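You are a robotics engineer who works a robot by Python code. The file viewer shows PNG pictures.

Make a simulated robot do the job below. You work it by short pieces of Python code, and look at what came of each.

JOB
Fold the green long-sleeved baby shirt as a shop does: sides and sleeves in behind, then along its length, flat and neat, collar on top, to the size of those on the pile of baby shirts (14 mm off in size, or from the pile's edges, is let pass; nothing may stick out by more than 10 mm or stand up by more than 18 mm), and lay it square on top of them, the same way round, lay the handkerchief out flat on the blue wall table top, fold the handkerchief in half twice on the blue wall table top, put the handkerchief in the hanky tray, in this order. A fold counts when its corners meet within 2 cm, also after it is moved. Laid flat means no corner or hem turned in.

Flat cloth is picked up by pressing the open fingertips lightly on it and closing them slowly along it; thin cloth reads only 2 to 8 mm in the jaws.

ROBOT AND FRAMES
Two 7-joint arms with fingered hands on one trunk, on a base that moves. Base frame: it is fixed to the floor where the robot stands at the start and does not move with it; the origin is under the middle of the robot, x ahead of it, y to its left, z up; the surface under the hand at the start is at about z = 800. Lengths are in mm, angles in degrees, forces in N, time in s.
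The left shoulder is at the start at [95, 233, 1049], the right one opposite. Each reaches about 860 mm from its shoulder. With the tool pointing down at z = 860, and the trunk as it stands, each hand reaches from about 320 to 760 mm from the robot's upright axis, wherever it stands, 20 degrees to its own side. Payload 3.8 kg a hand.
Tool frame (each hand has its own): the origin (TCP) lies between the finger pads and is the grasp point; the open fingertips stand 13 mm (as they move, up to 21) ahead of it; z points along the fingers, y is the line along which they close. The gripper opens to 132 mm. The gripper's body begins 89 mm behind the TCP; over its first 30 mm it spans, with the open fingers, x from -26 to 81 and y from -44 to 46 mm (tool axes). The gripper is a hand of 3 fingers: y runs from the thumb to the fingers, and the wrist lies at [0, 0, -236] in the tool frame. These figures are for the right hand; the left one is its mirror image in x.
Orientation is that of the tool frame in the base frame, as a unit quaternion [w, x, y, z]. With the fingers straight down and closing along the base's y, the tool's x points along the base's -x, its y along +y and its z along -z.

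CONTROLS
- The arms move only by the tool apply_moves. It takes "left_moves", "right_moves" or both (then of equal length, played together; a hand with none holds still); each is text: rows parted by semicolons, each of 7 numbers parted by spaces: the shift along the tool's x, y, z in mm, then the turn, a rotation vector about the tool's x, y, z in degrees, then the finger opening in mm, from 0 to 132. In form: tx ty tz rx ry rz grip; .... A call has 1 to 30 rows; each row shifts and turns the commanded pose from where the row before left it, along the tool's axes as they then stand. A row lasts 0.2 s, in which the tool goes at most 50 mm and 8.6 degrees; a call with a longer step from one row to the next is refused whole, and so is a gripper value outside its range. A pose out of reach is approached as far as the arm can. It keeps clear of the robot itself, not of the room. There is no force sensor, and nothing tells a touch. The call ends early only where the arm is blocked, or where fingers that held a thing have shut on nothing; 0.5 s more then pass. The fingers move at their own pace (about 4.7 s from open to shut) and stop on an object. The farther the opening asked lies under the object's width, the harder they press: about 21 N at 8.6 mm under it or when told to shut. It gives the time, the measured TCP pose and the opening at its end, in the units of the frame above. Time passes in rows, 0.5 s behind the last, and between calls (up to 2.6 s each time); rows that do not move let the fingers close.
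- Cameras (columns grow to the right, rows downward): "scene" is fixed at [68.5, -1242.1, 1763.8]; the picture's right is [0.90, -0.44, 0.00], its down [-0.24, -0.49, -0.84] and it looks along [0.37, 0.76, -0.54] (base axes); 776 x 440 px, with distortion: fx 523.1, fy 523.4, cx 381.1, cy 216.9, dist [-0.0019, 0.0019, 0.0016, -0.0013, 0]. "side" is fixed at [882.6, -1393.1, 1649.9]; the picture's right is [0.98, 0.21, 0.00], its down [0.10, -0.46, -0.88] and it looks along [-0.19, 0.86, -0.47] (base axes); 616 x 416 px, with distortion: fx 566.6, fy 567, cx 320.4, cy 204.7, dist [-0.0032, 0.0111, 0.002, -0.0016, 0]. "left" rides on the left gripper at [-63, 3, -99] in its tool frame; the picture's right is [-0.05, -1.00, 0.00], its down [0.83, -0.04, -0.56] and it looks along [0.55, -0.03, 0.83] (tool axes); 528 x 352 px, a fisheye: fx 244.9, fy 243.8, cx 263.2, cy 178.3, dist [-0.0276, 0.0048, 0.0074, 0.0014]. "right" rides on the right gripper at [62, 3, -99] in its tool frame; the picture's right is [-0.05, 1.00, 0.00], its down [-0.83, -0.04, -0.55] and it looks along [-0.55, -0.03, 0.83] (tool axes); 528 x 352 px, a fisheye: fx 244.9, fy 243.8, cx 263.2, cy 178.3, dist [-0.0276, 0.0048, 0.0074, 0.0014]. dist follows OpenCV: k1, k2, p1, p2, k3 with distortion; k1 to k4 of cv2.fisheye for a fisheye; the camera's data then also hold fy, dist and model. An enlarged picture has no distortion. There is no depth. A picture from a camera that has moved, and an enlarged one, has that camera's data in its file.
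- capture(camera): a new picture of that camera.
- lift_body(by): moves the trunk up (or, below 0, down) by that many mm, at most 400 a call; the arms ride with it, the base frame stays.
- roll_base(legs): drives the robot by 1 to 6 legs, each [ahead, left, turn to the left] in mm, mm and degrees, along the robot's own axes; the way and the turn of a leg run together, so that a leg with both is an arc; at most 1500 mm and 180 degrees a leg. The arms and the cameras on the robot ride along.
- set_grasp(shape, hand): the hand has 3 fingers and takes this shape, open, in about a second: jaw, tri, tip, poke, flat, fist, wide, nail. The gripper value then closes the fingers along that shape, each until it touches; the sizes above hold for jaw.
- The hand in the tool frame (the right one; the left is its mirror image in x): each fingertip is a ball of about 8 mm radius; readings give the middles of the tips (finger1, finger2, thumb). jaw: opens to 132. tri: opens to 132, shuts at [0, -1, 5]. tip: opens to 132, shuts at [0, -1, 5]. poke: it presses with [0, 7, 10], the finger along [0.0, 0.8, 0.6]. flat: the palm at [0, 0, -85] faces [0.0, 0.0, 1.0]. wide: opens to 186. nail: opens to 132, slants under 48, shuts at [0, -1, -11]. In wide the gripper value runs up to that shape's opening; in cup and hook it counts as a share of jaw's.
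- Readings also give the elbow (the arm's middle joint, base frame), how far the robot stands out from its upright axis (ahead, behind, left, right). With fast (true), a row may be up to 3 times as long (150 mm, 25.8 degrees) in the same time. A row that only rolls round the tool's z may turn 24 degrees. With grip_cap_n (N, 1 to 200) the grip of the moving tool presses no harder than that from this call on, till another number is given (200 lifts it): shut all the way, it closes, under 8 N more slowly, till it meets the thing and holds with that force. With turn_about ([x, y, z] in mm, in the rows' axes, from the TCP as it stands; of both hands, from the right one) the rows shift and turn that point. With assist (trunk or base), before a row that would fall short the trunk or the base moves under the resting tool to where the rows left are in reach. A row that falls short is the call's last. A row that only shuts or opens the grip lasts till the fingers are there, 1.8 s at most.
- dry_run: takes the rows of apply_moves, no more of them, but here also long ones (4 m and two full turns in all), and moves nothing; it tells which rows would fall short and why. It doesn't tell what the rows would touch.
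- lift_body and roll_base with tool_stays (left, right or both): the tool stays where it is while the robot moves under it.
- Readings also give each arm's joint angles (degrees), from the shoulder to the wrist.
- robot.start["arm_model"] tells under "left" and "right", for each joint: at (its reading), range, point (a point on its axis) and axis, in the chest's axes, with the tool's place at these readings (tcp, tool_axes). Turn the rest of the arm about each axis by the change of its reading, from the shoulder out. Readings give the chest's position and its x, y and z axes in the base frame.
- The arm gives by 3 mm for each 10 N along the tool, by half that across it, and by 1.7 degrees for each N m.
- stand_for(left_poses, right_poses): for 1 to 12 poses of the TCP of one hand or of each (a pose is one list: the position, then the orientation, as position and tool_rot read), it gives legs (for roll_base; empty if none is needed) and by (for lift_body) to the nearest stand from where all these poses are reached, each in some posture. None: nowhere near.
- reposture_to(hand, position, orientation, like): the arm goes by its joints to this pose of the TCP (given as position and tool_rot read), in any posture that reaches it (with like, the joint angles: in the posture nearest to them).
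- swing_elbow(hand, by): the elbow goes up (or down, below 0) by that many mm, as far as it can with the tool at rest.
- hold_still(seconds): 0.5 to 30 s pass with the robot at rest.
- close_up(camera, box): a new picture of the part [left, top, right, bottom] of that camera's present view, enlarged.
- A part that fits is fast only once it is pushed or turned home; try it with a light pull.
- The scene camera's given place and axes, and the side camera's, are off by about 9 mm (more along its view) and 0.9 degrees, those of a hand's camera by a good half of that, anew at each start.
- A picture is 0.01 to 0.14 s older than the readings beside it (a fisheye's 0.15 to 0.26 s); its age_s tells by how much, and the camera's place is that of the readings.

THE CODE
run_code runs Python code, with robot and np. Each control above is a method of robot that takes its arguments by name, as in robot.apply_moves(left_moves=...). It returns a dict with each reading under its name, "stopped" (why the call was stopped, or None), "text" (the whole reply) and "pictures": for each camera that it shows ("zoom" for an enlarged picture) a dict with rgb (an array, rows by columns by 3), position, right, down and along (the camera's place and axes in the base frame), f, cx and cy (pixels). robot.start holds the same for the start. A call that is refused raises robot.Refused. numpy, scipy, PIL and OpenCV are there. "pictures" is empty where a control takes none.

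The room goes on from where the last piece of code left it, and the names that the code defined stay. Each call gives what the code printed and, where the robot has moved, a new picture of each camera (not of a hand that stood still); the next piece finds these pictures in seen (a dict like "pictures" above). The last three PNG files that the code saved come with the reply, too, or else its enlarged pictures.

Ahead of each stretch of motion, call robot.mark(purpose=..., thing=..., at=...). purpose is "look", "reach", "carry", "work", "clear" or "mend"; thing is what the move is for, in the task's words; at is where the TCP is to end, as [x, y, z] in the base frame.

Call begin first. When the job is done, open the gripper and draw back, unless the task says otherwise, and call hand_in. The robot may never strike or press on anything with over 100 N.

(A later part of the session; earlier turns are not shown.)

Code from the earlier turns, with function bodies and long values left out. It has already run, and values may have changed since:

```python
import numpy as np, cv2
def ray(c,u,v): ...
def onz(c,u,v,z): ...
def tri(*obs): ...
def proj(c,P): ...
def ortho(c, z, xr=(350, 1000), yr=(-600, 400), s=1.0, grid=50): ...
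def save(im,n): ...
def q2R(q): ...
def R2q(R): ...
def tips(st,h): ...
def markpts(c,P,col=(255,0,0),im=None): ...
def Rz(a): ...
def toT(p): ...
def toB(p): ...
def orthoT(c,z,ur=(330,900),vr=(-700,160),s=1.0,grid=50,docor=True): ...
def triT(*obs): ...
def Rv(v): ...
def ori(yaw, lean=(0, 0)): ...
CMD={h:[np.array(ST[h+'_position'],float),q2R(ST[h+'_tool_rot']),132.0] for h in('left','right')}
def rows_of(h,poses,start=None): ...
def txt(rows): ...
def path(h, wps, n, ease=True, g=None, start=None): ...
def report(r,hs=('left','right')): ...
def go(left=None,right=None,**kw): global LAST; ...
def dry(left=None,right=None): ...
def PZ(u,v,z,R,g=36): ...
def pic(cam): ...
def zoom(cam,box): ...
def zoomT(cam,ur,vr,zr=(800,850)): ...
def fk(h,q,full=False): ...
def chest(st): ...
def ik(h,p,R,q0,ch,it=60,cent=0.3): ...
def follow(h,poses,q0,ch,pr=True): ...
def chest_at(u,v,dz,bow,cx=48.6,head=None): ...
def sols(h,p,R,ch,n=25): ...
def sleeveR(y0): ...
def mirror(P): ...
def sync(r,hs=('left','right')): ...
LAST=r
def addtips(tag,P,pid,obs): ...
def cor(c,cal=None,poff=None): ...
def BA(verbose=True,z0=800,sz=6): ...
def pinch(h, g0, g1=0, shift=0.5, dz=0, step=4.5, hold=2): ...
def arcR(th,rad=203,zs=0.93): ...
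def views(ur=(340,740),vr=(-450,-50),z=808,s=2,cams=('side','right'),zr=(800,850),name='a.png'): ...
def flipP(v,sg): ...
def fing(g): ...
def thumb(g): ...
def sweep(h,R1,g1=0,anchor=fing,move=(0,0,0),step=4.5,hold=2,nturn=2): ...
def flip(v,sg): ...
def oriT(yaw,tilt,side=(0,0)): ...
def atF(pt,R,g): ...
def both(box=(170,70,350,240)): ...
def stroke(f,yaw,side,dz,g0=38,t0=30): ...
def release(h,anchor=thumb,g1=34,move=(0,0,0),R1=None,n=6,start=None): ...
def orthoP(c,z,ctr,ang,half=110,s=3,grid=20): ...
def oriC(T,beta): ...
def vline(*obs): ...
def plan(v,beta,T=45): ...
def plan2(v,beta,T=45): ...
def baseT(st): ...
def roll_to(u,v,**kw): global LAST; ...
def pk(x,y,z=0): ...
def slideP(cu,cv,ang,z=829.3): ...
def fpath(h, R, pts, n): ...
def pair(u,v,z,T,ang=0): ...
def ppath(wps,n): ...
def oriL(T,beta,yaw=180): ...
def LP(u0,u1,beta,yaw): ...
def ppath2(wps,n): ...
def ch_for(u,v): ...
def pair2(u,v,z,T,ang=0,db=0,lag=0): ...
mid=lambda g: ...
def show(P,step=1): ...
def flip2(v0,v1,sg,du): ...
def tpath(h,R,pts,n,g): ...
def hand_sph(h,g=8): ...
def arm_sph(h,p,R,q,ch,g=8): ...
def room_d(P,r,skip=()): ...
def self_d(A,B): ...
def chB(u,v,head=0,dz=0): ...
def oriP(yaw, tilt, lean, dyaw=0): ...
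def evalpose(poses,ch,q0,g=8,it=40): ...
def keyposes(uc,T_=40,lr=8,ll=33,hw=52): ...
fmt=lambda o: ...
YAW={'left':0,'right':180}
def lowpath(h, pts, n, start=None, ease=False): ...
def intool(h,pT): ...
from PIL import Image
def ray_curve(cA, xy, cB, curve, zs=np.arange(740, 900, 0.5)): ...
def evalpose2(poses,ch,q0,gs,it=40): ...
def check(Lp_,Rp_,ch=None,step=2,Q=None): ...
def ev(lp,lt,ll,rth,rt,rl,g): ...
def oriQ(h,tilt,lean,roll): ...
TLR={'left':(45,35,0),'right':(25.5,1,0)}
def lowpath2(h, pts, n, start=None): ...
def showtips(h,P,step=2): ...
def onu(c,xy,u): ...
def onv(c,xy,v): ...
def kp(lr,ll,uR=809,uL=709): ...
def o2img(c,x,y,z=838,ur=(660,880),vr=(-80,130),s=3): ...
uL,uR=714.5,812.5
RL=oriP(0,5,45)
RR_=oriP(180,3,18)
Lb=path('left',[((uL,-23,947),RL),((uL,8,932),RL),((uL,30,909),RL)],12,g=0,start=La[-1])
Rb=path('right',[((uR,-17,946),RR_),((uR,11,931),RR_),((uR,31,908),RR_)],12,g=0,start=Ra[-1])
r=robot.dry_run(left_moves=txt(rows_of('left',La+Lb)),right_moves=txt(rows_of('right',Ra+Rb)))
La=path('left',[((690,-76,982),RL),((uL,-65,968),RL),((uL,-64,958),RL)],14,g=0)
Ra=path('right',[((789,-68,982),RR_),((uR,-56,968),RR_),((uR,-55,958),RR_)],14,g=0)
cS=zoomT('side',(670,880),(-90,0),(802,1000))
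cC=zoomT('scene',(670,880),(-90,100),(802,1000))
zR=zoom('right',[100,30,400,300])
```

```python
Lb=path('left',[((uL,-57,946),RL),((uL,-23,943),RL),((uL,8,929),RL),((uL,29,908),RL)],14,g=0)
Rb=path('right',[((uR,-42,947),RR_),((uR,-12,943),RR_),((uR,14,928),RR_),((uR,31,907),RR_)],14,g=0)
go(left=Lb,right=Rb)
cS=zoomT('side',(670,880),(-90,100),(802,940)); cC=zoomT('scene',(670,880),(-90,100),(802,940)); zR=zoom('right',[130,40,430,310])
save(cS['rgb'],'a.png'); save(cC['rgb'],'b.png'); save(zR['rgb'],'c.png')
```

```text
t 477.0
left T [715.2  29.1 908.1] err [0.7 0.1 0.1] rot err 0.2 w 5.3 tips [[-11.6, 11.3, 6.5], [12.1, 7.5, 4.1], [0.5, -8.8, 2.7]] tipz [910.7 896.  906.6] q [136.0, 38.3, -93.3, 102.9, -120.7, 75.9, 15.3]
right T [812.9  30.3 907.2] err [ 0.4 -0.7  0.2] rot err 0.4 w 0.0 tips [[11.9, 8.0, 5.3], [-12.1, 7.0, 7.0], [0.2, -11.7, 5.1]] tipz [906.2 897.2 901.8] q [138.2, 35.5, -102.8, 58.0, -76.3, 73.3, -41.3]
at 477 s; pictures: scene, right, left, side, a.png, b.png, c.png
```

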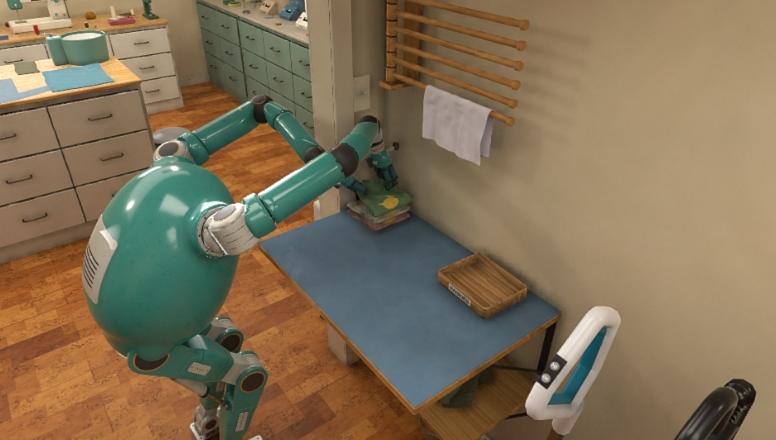

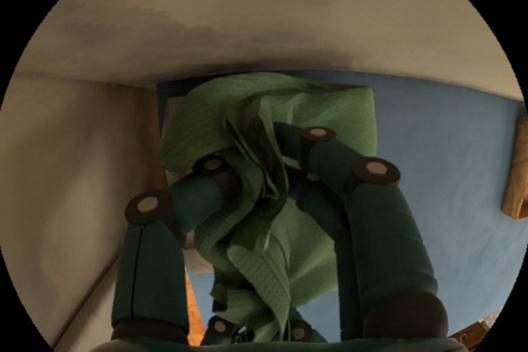

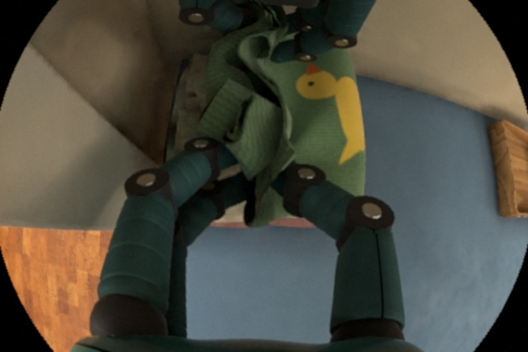

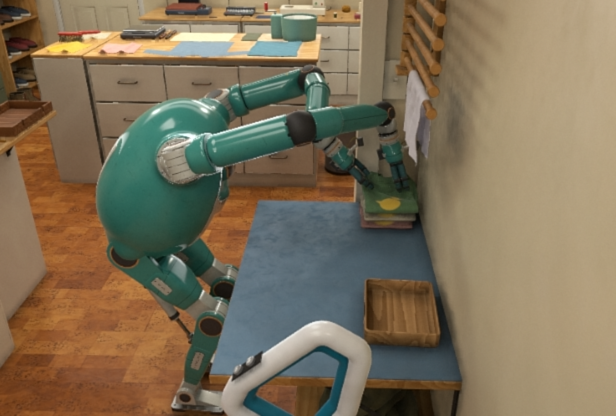

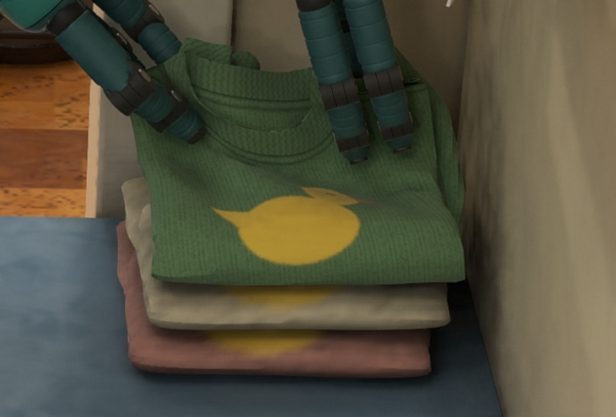

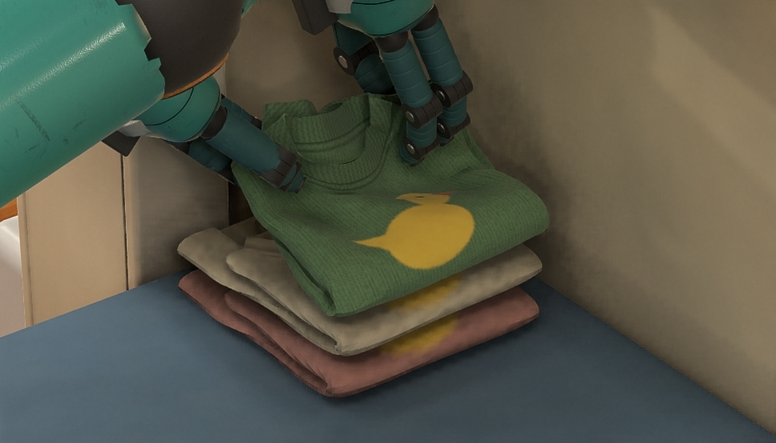

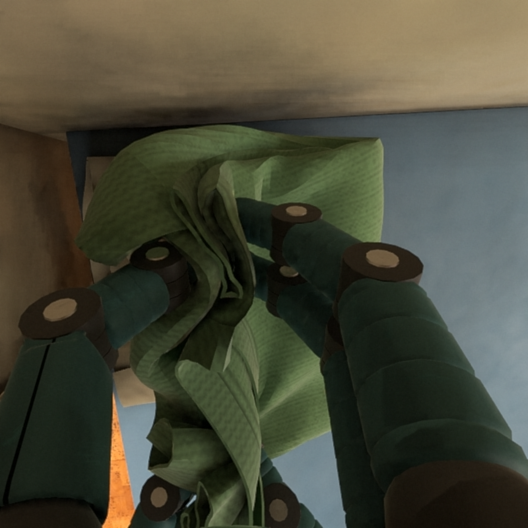

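```python
print('near',triT((cS,153,275),(cC,333,314)),'far',triT((cS,464,276),(cC,549,225),(zR,382,140)))
print('pile near',triT((cS,151,322),(cC,341,352)),'pile far',triT((cS,450,318),(cC,542,267)))
print('hem far corner',triT((zR,78,243),(cS,397,47)), onv(cS,(462,190),0).round())
zL=zoom('left',[160,0,400,240]); save(zL['rgb'],'a.png')
```

```text
near (array([699.8, -43.6, 853.5]), [0.1, 0.1]) far (array([854.6, -50.7, 861.4]), [1.1, 1.3, 0.6])
pile near (array([699.7, -51.5, 831.2]), [0.5, 0.5]) pile far (array([850.8, -48.3, 834. ]), [1.1, 1.1])
hem far corner (array([827. ,  72.4, 931.5]), [2.3, 2.3]) [859.   0. 884.]
at 480 s; pictures: a.png
```

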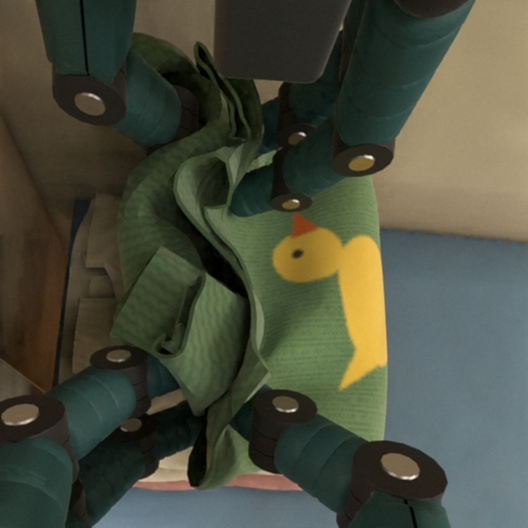

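```python
Lc=path('left',[((uL,40,888),RL),((uL,45,869),RL)],7,g=0)
Rc=path('right',[((uR,40,889),RR_),((uR,45,873),RR_)],7,g=0)
def relpath(h,start,a0,a1,g1,dz,dv,n):
    # front tip stays (rises by dz); the back tip moves out
    front=thumb if h=='left' else fing
    p,R,g=start; a=p+R@front(6); out=[]
    for k in range(1,n+1):
        s=k/n; gg=6+(g1-6)*s; R=oriP(YAW[h],a0[0]+(a1[0]-a0[0])*s,a0[1]+(a1[1]-a0[1])*s); out.append((a+toB([0,dv*s,dz*s])-R@front(gg),R,gg))
    return out
Ld=relpath('left',Lc[-1],(5,45),(-7,45),46,0,2,10); Rd=relpath('right',Rc[-1],(3,18),(-3,18),54,0,0,11)
showtips('left',Lc[-1:]+Ld,5); showtips('right',Rc[-1:]+Rd,5)
check(Lc+Ld,Rc+Rd,step=3)
for h,P in(('left',Ld),('right',Rd)):
    p,R,g=P[-1]; q=ik(h,p,R,LAST[h+'_joint angles'],chest(LAST))[0]; print(h,{k:round(v) for k,v in room_d(*arm_sph(h,p,R,q,chest(LAST),g)).items()})
```

```text
[710.  56. 856.] [727.  58. 873.] [717.  32. 867.] 8
[710.  77. 859.] [727.  77. 876.] [717.  34. 867.] 26
[710.  99. 866.] [727.  97. 883.] [717.  35. 867.] 46
[710.  99. 866.] [727.  97. 883.] [717.  35. 867.] 46
[825.  33. 873.] [803.  32. 865.] [814.  58. 868.] 8
[825.  33. 873.] [803.  33. 865.] [814.  79. 869.] 28
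[825.  33. 873.] [803.  34. 865.] [814. 100. 872.] 50
[825.  33. 873.] [803.  34. 865.] [814. 105. 873.] 54
2 {'left': (0.0, 36, 'pile', 26), 'right': (0.0, 35, 'back', 13), 'self': 23} [134, 39, -94, 104, -123, 76, 16] [135, 35, -99, 58, -80, 74, -40]
5 {'left': (0.0, 38, 'pile', 5), 'right': (0.0, 37, 'back', 13), 'self': 24} [132, 39, -95, 106, -126, 75, 18] [133, 34, -96, 58, -84, 74, -39]
8 {'left': (0.0, 37, 'pile', 3), 'right': (0.0, 39, 'pile', 11), 'self': 24} [133, 39, -96, 105, -125, 76, 17] [131, 34, -94, 58, -85, 74, -38]
11 {'left': (0.0, 36, 'pile', 5), 'right': (0.0, 40, 'pile', 11), 'self': 24} [134, 38, -97, 105, -124, 78, 15] [130, 34, -92, 58, -86, 74, -38]
14 {'left': (0.0, 35, 'pile', 9), 'right': (0.0, 40, 'pile', 11), 'self': 23} [135, 37, -97, 104, -122, 80, 12] [130, 34, -90, 58, -87, 74, -38]
17 {'left': (0.0, 34, 'casing', 5), 'right': (0.0, 41, 'leftwall', 5), 'self': 23} [135, 37, -98, 103, -121, 81, 11] [129, 34, -88, 58, -87, 74, -38]
left {'back': 141, 'leftwall': 37, 'casing': 5, 'switch': 168, 'rack': 257, 'rods': 294, 'hanky': 270, 'table': 56, 'pile': 12}
right {'back': 13, 'leftwall': 5, 'casing': 28, 'switch': 42, 'rack': 116, 'rods': 152, 'hanky': 147, 'table': 55, 'pile': 11}
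at 480 s; pictures: none, as the robot has not moved
```

```python
go(left=Lc,right=Rc)
cS=zoomT('side',(670,880),(-90,100),(802,920)); cC=zoomT('scene',(670,880),(-90,110),(802,920)); zR=zoom('right',[100,40,430,330])
save(cS['rgb'],'a.png'); save(cC['rgb'],'b.png'); save(zR['rgb'],'c.png')
```

```text
t 484.2
left T [714.8  44.3 870.9] err [ 0.3 -0.7  1.9] rot err 0.3 w 5.3 tips [[-11.6, 11.3, 6.5], [12.1, 7.5, 4.1], [0.5, -8.8, 2.7]] tipz [873.5 858.8 869.4] q [132.1, 39.3, -95.4, 105.5, -126.0, 74.8, 18.3]
right T [812.8  44.7 877. ] err [ 0.3 -0.3  4. ] rot err 0.3 w 0.0 tips [[12.0, 7.4, 5.9], [-12.1, 7.0, 7.0], [0.2, -11.7, 5.1]] tipz [875.5 867.  871.6] q [135.9, 33.0, -103.3, 57.4, -77.8, 70.9, -39.3]
at 484 s; pictures: scene, right, left, side, a.png, b.png, c.png
```

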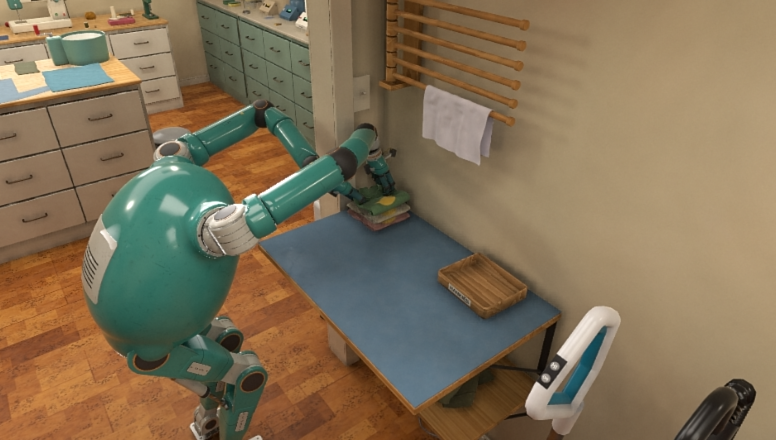

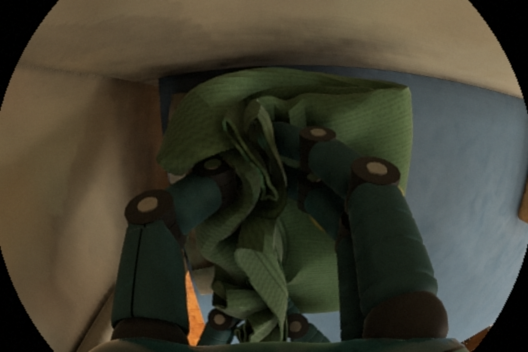

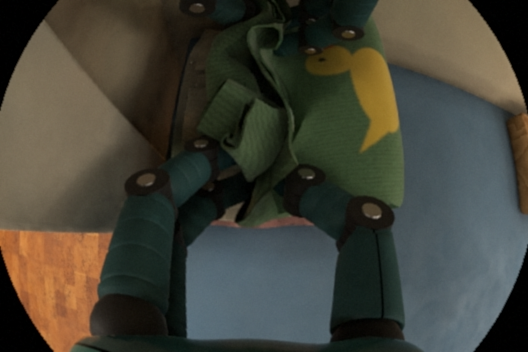

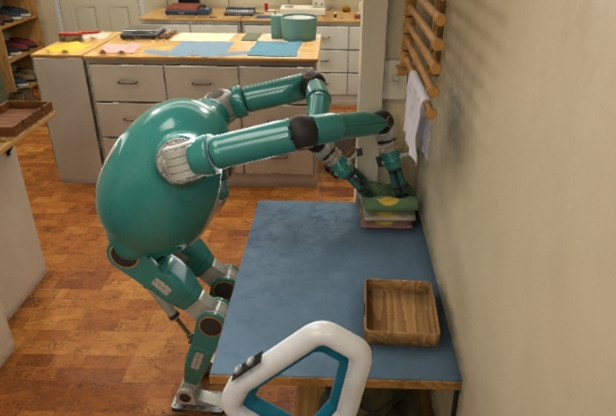

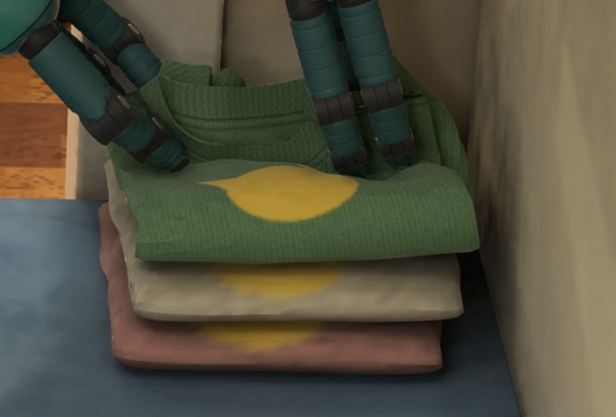

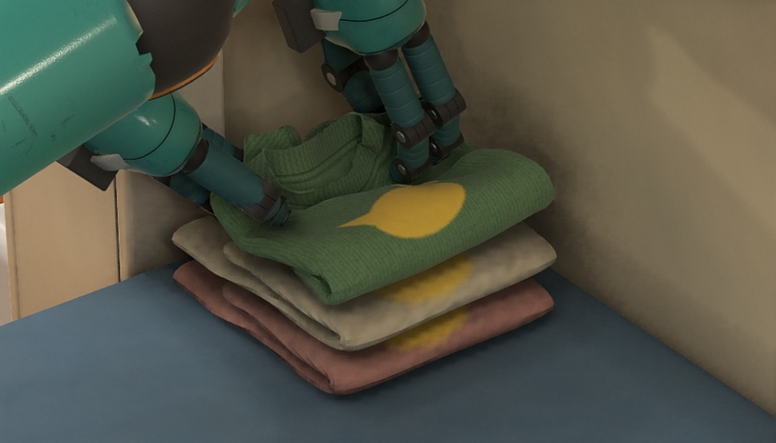

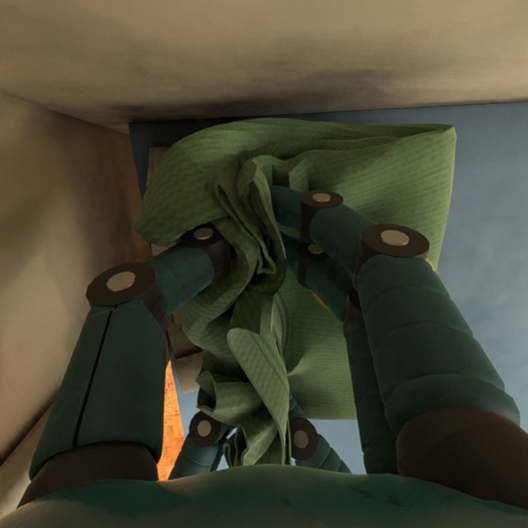

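```python
print('near',triT((cS,137,253),(cC,329,302)),'far',triT((cS,479,243),(cC,555,193),(zR,455,128)))
print('pile near',triT((cS,136,312),(cC,339,347)),'pile far',triT((cS,463,308),(cC,556,257)))
L0=(toB([uL,45,875]),RL,0.); R0=(toB([uR,45,881]),RR_,0.)
Ld=[(toB([uL,45,872]),RL,0.),L0]+relpath('left',L0,(5,45),(-4,45),38,-1,1,9); Rd=[(toB([uR,45,877]),RR_,0.),R0]+relpath('right',R0,(3,18),(-1,18),44,-2,0,9)
showtips('left',Ld,5); showtips('right',Rd,5)
r=robot.dry_run(left_moves=txt(rows_of('left',Ld)),right_moves=txt(rows_of('right',Rd))); print(r['text'][:100])
```

```text
near (array([699. , -38.1, 854.7]), [0.5, 0.5]) far (array([854.3, -43.3, 869.5]), [2.6, 2.3, 1.1])
pile near (array([699.7, -46.3, 828.8]), [0.3, 0.3]) pile far (array([850.8, -48. , 834.2]), [1.1, 1.1])
[710.  56. 859.] [727.  58. 876.] [717.  32. 870.] 8
[710.  71. 863.] [727.  71. 880.] [717.  33. 873.] 20
[710.  90. 867.] [727.  88. 884.] [717.  34. 872.] 38
[710.  90. 867.] [727.  88. 884.] [717.  34. 872.] 38
[825.  33. 877.] [803.  32. 869.] [814.  58. 872.] 8
[825.  34. 880.] [803.  33. 872.] [814.  74. 876.] 23
[825.  33. 879.] [803.  34. 871.] [814.  95. 877.] 44
[825.  33. 879.] [803.  34. 871.] [814.  95. 877.] 44
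every row is in reach
left fingertips at the last pose, as now bent (base frame): [[702.0, 204.0, 88
at 487 s; pictures: scene, side
```

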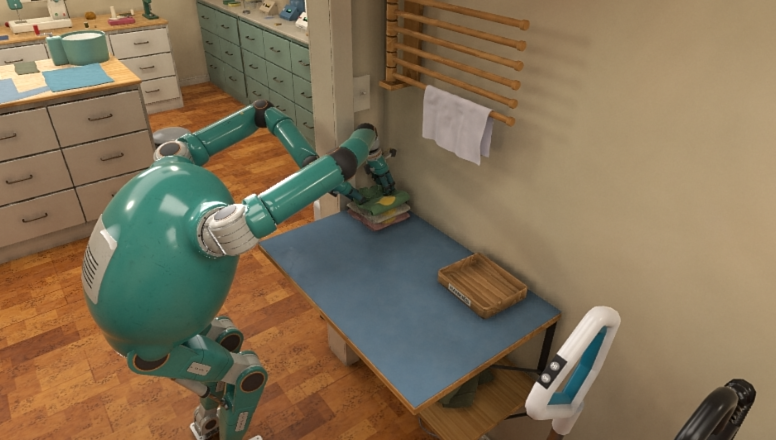

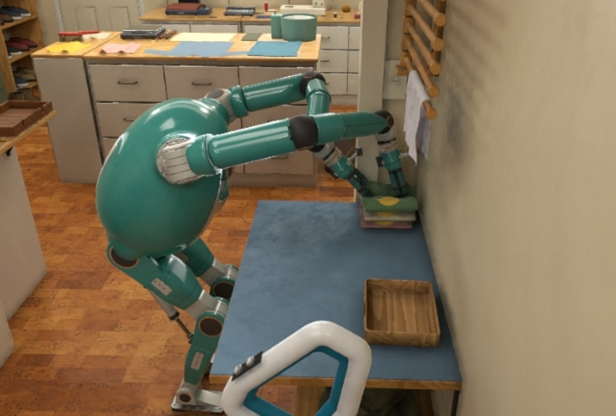

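```python
Lc=path('left',[((uL,44,877),RL),((uL,35,876),RL)],6,g=0)
Rc=path('right',[((uR,44,883),RR_),((uR,37,882),RR_)],6,g=0)
go(left=Lc,right=Rc)
cS=zoomT('side',(670,880),(-90,100),(802,920)); cC=zoomT('scene',(670,880),(-90,110),(802,920)); zR=zoom('right',[100,40,430,330])
save(cS['rgb'],'a.png'); save(cC['rgb'],'b.png'); save(zR['rgb'],'c.png')
```

```text
t 490.9
left T [714.5  34.7 876.7] err [ 0.  -0.3  0.7] rot err 0.1 w 5.0 tips [[-11.6, 11.3, 6.5], [12.1, 7.5, 4.1], [0.5, -8.8, 2.7]] tipz [879.3 864.6 875.2] q [132.7, 38.0, -94.6, 104.0, -124.8, 75.4, 17.7]
right T [813.2  37.4 883. ] err [0.7 0.4 1. ] rot err 0.4 w 0.0 tips [[11.8, 8.0, 5.3], [-12.1, 7.0, 7.0], [0.2, -11.7, 5.1]] tipz [882.  873.  877.6] q [136.3, 34.3, -103.0, 58.2, -77.6, 71.3, -39.8]
at 491 s; pictures: scene, right, left, side, a.png, b.png, c.png
```

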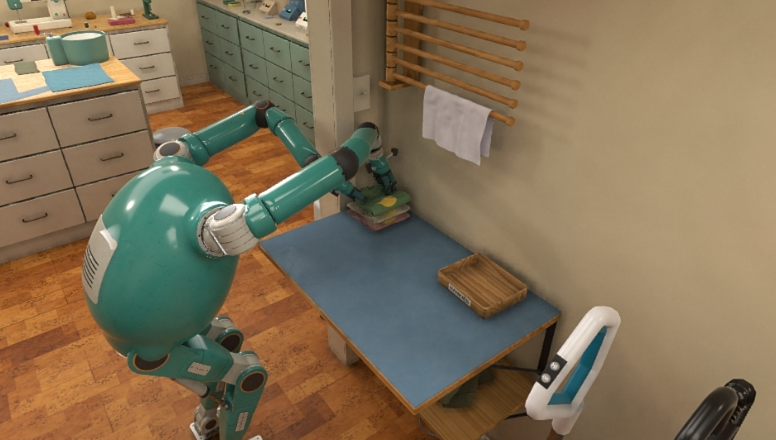

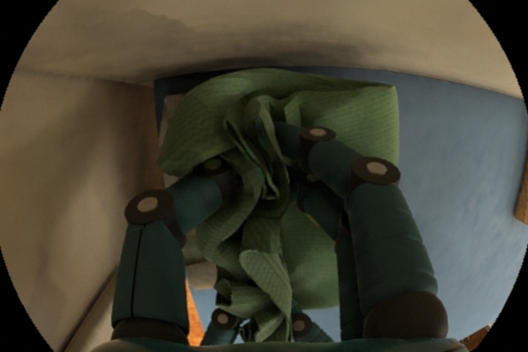

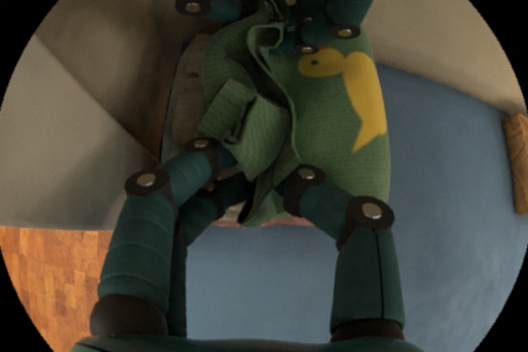

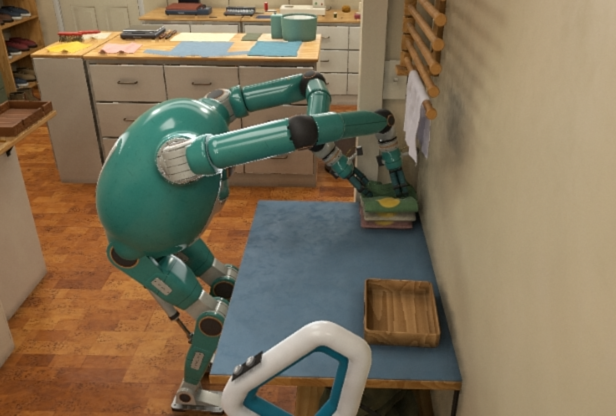

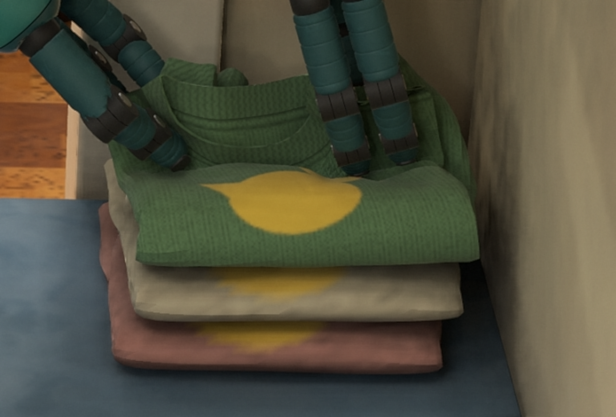

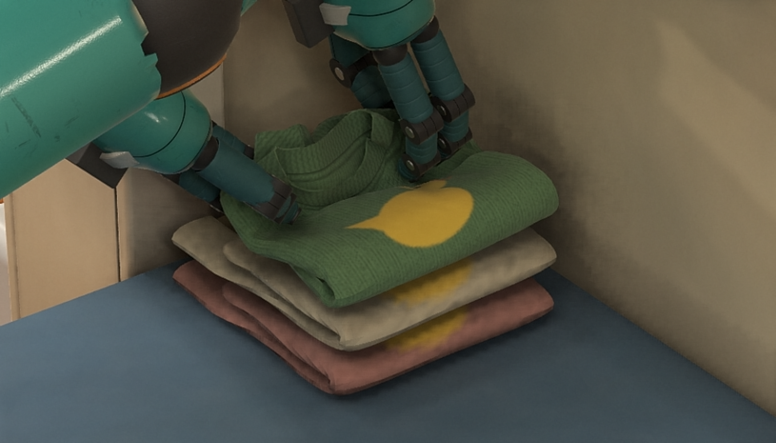

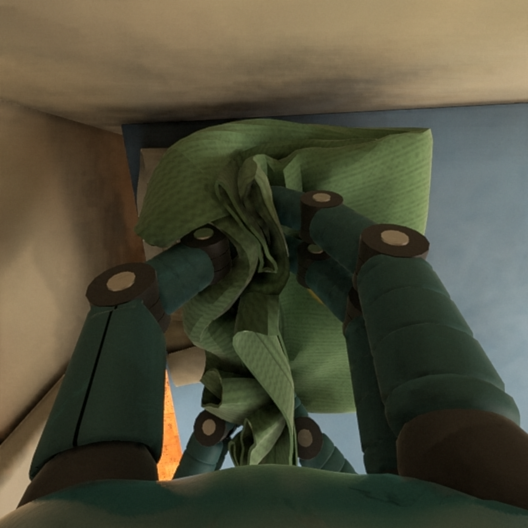

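```python
print('near',triT((cS,138,257),(cC,333,305)),'far',triT((cS,479,254),(cC,558,205),(zR,431,131)))
print('pile near',triT((cS,136,312),(cC,339,347)),'pile far',triT((cS,463,308),(cC,556,257)))
zL=zoom('left',[200,0,420,240]); save(zL['rgb'],'a.png')
print('tail',triT((cS,202,186),(cC,346,227)))
```

```text
near (array([699.4, -41.3, 854.3]), [0.5, 0.5]) far (array([854.4, -46.6, 864.5]), [2.0, 1.9, 0.9])
pile near (array([699.7, -46.3, 828.8]), [0.3, 0.3]) pile far (array([850.8, -48. , 834.2]), [1.1, 1.1])
tail (array([729.7, -11.8, 877.8]), [0.2, 0.2])
at 494 s; pictures: a.png
```

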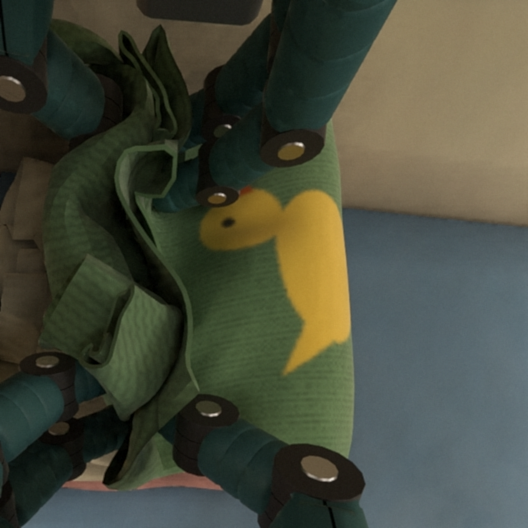

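```python
robot.mark(purpose='clear',thing='green baby shirt',at=[float(x) for x in toB([812,66,880])])
Ld=relpath('left',tuple(CMD['left']),(5,45),(-3,45),48,0,2,11); Rd=relpath('right',tuple(CMD['right']),(3,18),(0,18),54,0,2,11)
showtips('left',Ld,5); showtips('right',Rd,5); check(Ld,Rd,step=11)
go(left=Ld,right=Rd)
cC=zoomT('scene',(670,880),(-90,110),(802,920)); zR=zoom('right',[70,40,430,330]); zL=zoom('left',[90,0,400,260])
save(zL['rgb'],'a.png'); save(cC['rgb'],'b.png'); save(zR['rgb'],'c.png')
```

```text
[710.  49. 863.] [727.  51. 880.] [717.  23. 874.] 10
[710.  70. 865.] [727.  70. 881.] [717.  24. 874.] 29
[710.  90. 868.] [727.  90. 885.] [717.  25. 874.] 48
[710.  90. 868.] [727.  90. 885.] [717.  25. 874.] 48
[825.  26. 882.] [803.  25. 874.] [814.  53. 877.] 10
[825.  27. 882.] [803.  26. 874.] [814.  76. 877.] 32
[825.  27. 882.] [803.  27. 874.] [814.  99. 879.] 54
[825.  27. 882.] [803.  27. 874.] [814.  99. 879.] 54
10 {'left': (0.0, 35, 'casing', 11), 'right': (0.0, 36, 'leftwall', 9), 'self': 24} [135, 38, -97, 104, -122, 79, 13] [134, 32, -98, 56, -80, 72, -39]
t 496.4
left T [714.9  58.1 879.2] err [0.4 0.5 0.4] rot err 0.4 w 48.2 tips [[-11.9, 32.4, 5.7], [12.4, 32.0, 4.6], [-0.3, -32.8, 4.0]] tipz [885.1 868.7 875.1] q [135.3, 38.0, -97.3, 104.1, -121.7, 78.5, 12.9]
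right T [813.1  62.5 883.2] err [ 0.6 -0.3  0.6] rot err 0.3 w 53.3 tips [[11.5, 34.1, 5.0], [-12.4, 33.9, 4.6], [-0.3, -36.2, 4.1]] tipz [882.1 874.9 879.2] q [135.7, 32.4, -101.4, 56.5, -76.9, 70.0, -39.3]
at 496 s; pictures: scene, right, left, side, a.png, b.png, c.png
```

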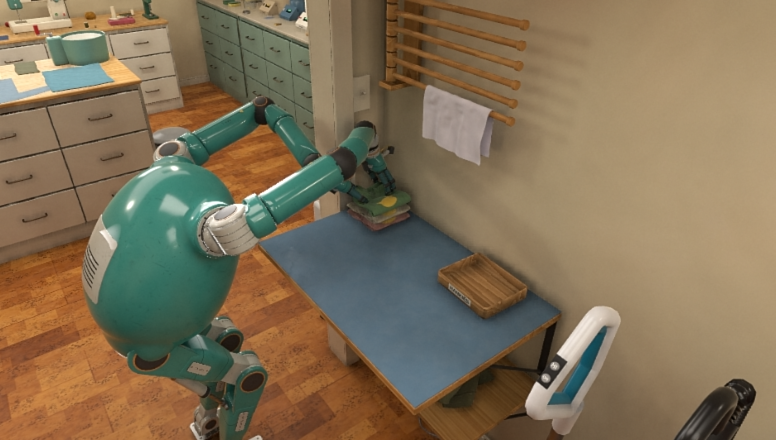

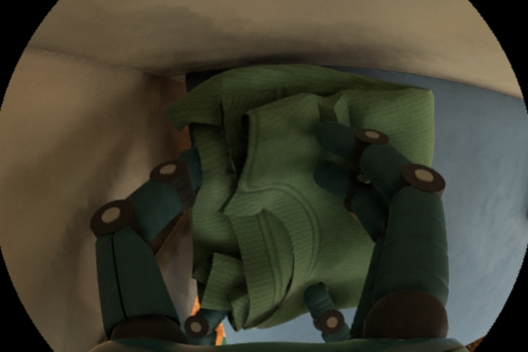

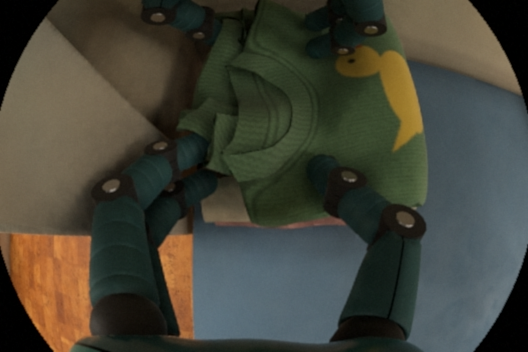

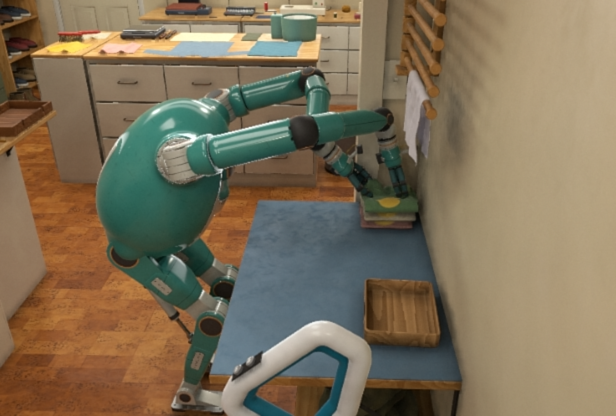

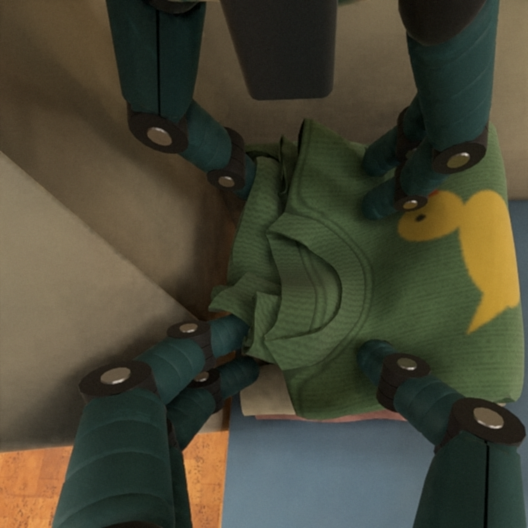

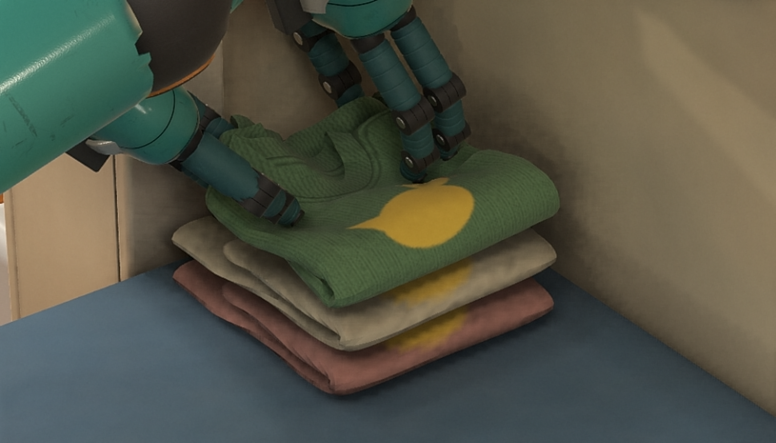

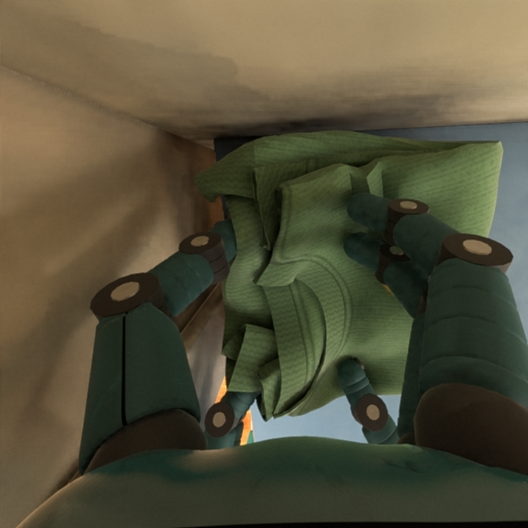

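```python
zR=zoom('right',[140,80,290,340]); zL=zoom('left',[130,0,290,230])
save(zL['rgb'],'a.png'); save(zR['rgb'],'b.png')
for c in (zL,zR): print(proj(cor(c),tips(LAST,'left')).round(),proj(cor(c),tips(LAST,'right')).round())
```

```text
[[286. 372.]
 [294. 441.]
 [497. 417.]] [[487. 113.]
 [484. 185.]
 [288. 146.]]
[[304. 391.]
 [314. 395.]
 [473. 387.]] [[479. 116.]
 [471. 182.]
 [257. 161.]]
at 497 s; pictures: a.png, b.png
```

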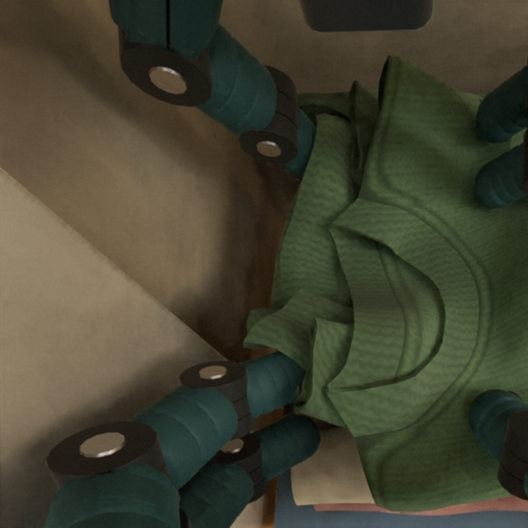

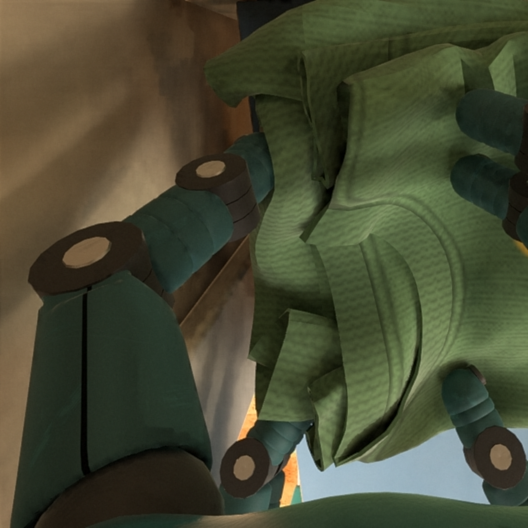

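```python
def tipmove(h,pts,n,start=None):
    # pts: (u,v,z of the back tip,g,tilt,lean,roll)
    return lowpath2(h,pts,n,start=start)
TLR['left']=(-3,45,0); TLR['right']=(0,18,0)
La=lowpath2('left',[(717,98,876,55,-3,45,0)],3); Ra=lowpath2('right',[(814,106,878,60,0,18,0)],3)
Lb=lowpath2('left',[(712,100,895,55,-7,45,0),(700,100,925,55,-8,45,0)],7,start=(La[-1],(-3,45,0))); Rb=lowpath2('right',[(813,108,898,60,-4,18,0),(809,108,928,60,-6,18,0)],7,start=(Ra[-1],(0,18,0)))
check(La+Lb,Ra+Rb,step=3)
go(left=La,right=Ra)
zR=zoom('right',[70,40,430,330]); zL=zoom('left',[90,0,400,260])
save(zL['rgb'],'a.png'); save(zR['rgb'],'c.png')
```

```text
2 {'left': (0.0, 35, 'casing', 4), 'right': (0.0, 36, 'leftwall', 3), 'self': 25} [135, 39, -97, 105, -122, 79, 13] [134, 32, -98, 55, -80, 72, -39]
5 {'left': (0.0, 32, 'casing', 6), 'right': (0.0, 37, 'leftwall', 4), 'self': 29} [137, 38, -97, 104, -119, 83, 10] [133, 35, -93, 57, -81, 72, -39]
8 {'left': (0.0, 30, 'casing', 7), 'right': (0.0, 36, 'leftwall', 5), 'self': 34} [139, 38, -95, 105, -116, 85, 9] [134, 36, -90, 58, -81, 74, -39]
9 {'left': (0.0, 29, 'casing', 7), 'right': (0.0, 37, 'leftwall', 5), 'self': 36} [140, 38, -94, 106, -116, 86, 8] [133, 36, -88, 58, -82, 76, -39]
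t 498.3
left T [714.1  62.3 878.2] err [0.6 0.2 0.5] rot err 0.3 w 55.2 tips [[-12.3, 35.0, 4.4], [12.4, 35.2, 5.2], [-0.3, -37.4, 3.8]] tipz [885.5 867.5 873.9] q [135.1, 38.7, -97.4, 104.9, -122.0, 78.5, 13.2]
right T [812.9  65.9 882. ] err [ 0.2 -1.1  0. ] rot err 0.3 w 59.5 tips [[12.1, 37.7, 4.8], [-12.4, 37.6, 4.4], [0.0, -38.6, 4.5]] tipz [881.2 873.9 877.7] q [135.7, 31.8, -101.3, 55.9, -76.9, 70.1, -39.3]
at 498 s; pictures: scene, right, left, side, a.png, c.png
```

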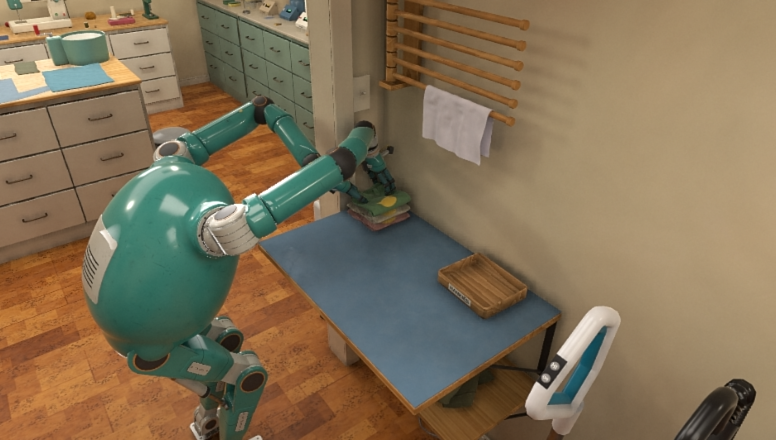

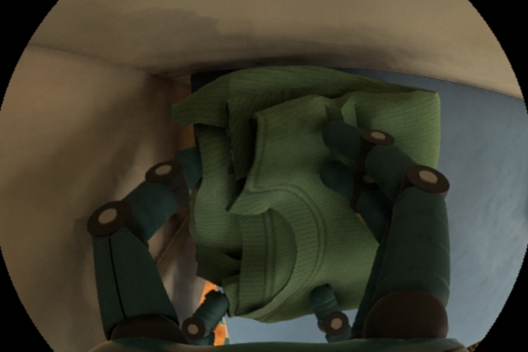

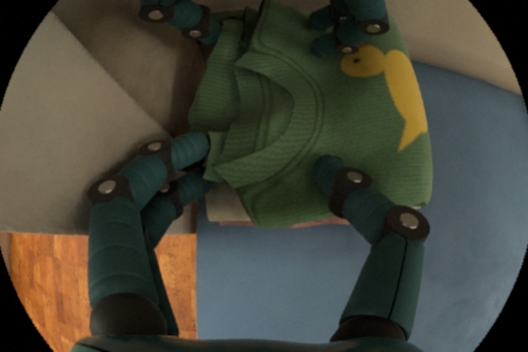

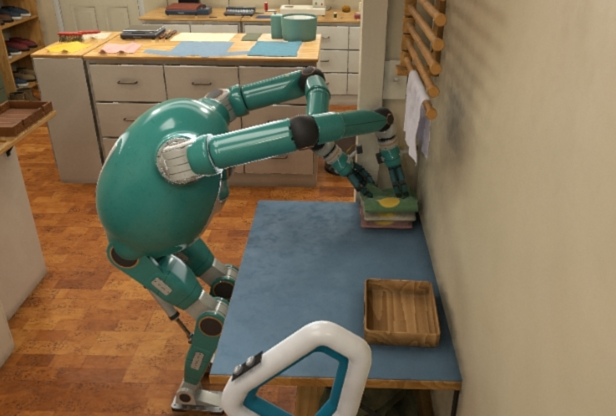

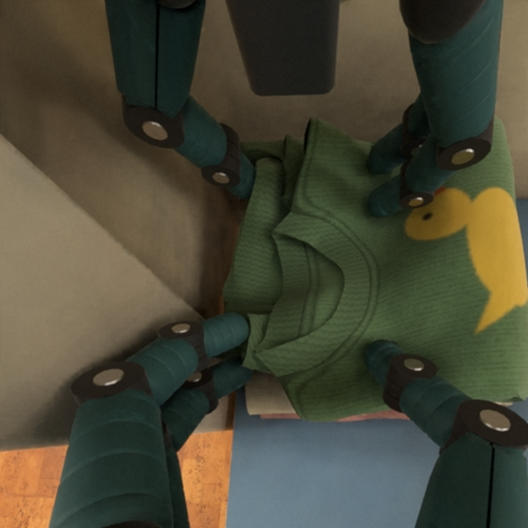

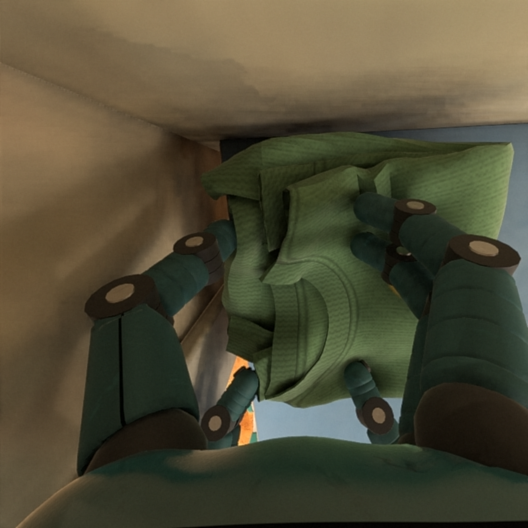

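```python
robot.mark(purpose='clear',thing='green baby shirt',at=[float(x) for x in toB([805,62,935])])
Lb=lowpath2('left',[(712,99,895,55,-7,45,0),(698,98,930,55,-9,45,0)],8,start=(La[-1],(-3,45,0))); Rb=lowpath2('right',[(813,107,898,60,-5,18,0),(806,106,935,60,-8,18,0)],8,start=(Ra[-1],(0,18,0)))
go(left=Lb,right=Rb); TLR['left']=(-9,45,0); TLR['right']=(-8,18,0)
zR=zoom('right',[100,60,430,330]); zL=zoom('left',[130,30,400,280]); cC=zoomT('scene',(670,880),(-70,120),(802,900))
save(zL['rgb'],'a.png'); save(zR['rgb'],'b.png'); save(cC['rgb'],'c.png')
```

```text
t 500.3
left T [694.7  62.3 928.8] err [0.3 0.2 0.9] rot err 0.3 w 55.2 tips [[-12.3, 35.0, 4.4], [12.4, 35.2, 5.2], [-0.3, -37.4, 3.8]] tipz [939.8 922.  920.5] q [141.3, 37.7, -95.2, 105.1, -114.3, 85.6, 7.6]
right T [804.8  65.8 933.5] err [ 0.1 -1.1 -0. ] rot err 0.3 w 59.8 tips [[12.1, 37.7, 4.8], [-12.4, 37.6, 4.4], [0.0, -38.6, 4.5]] tipz [927.6 920.5 934.5] q [138.9, 38.2, -98.6, 60.4, -71.6, 69.2, -39.9]
at 500 s; pictures: scene, right, left, side, a.png, b.png, c.png
```

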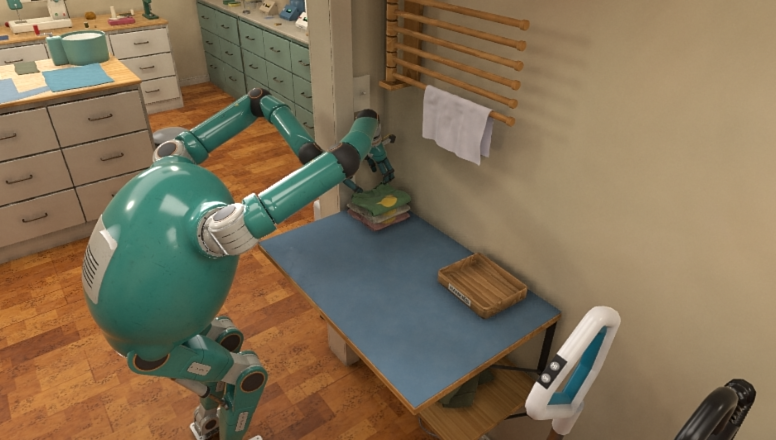

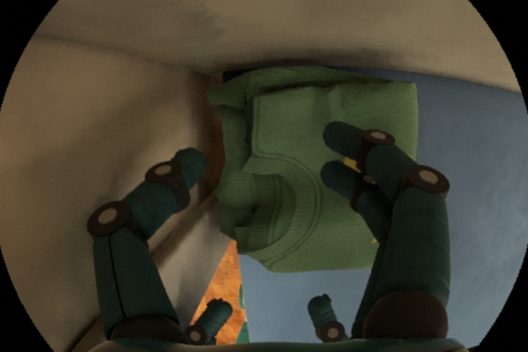

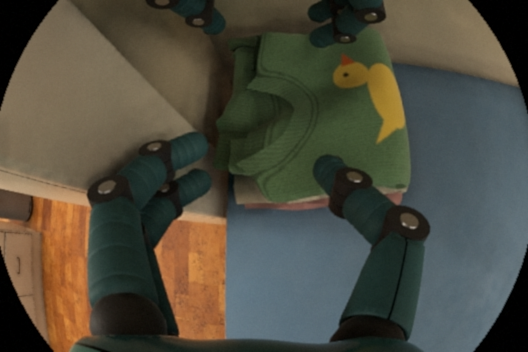

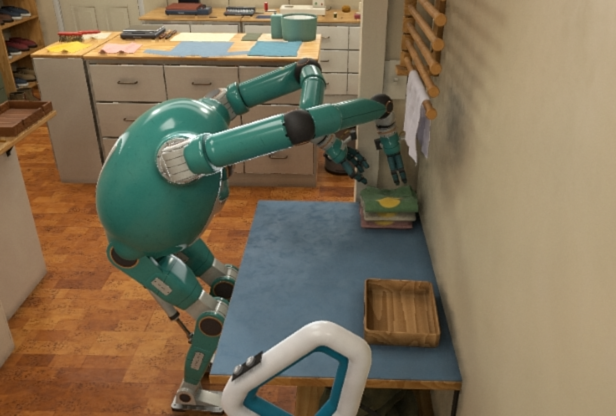

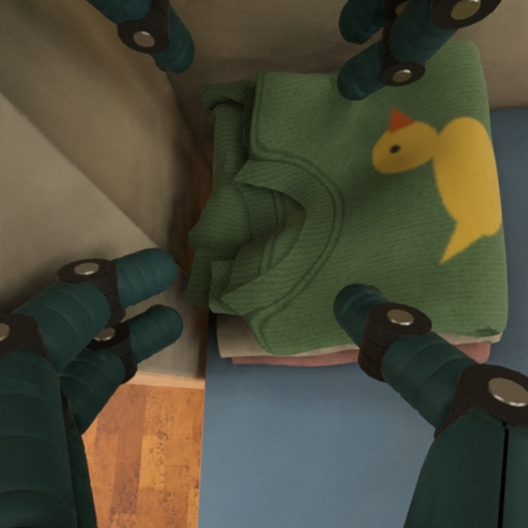

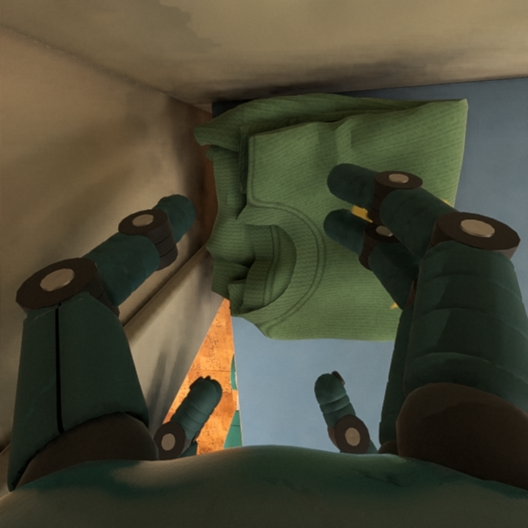

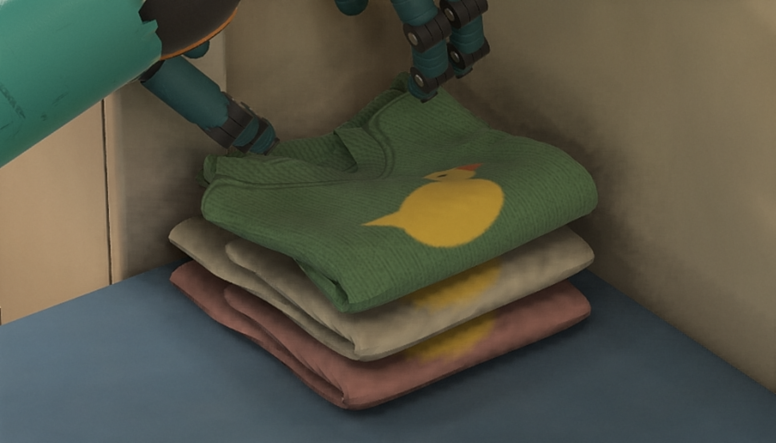

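```python
zR=zoom('right',[190,55,330,290]); zL=zoom('left',[195,20,330,220]); cS=zoomT('side',(680,870),(-60,120),(802,900))
up=lambda im,k=1.8: np.array(Image.fromarray(im).resize((int(im.shape[1]*k),int(im.shape[0]*k)),Image.BICUBIC))
br=lambda im,k=1.7: np.clip(im.astype(float)*k,0,255).astype(np.uint8)
save(up(br(zL['rgb'])),'a.png'); save(up(br(zR['rgb'])),'b.png'); save(up(br(cS['rgb'],1.4),1.5),'c.png')
```

```text
at 500 s; pictures: a.png, b.png, c.png
```

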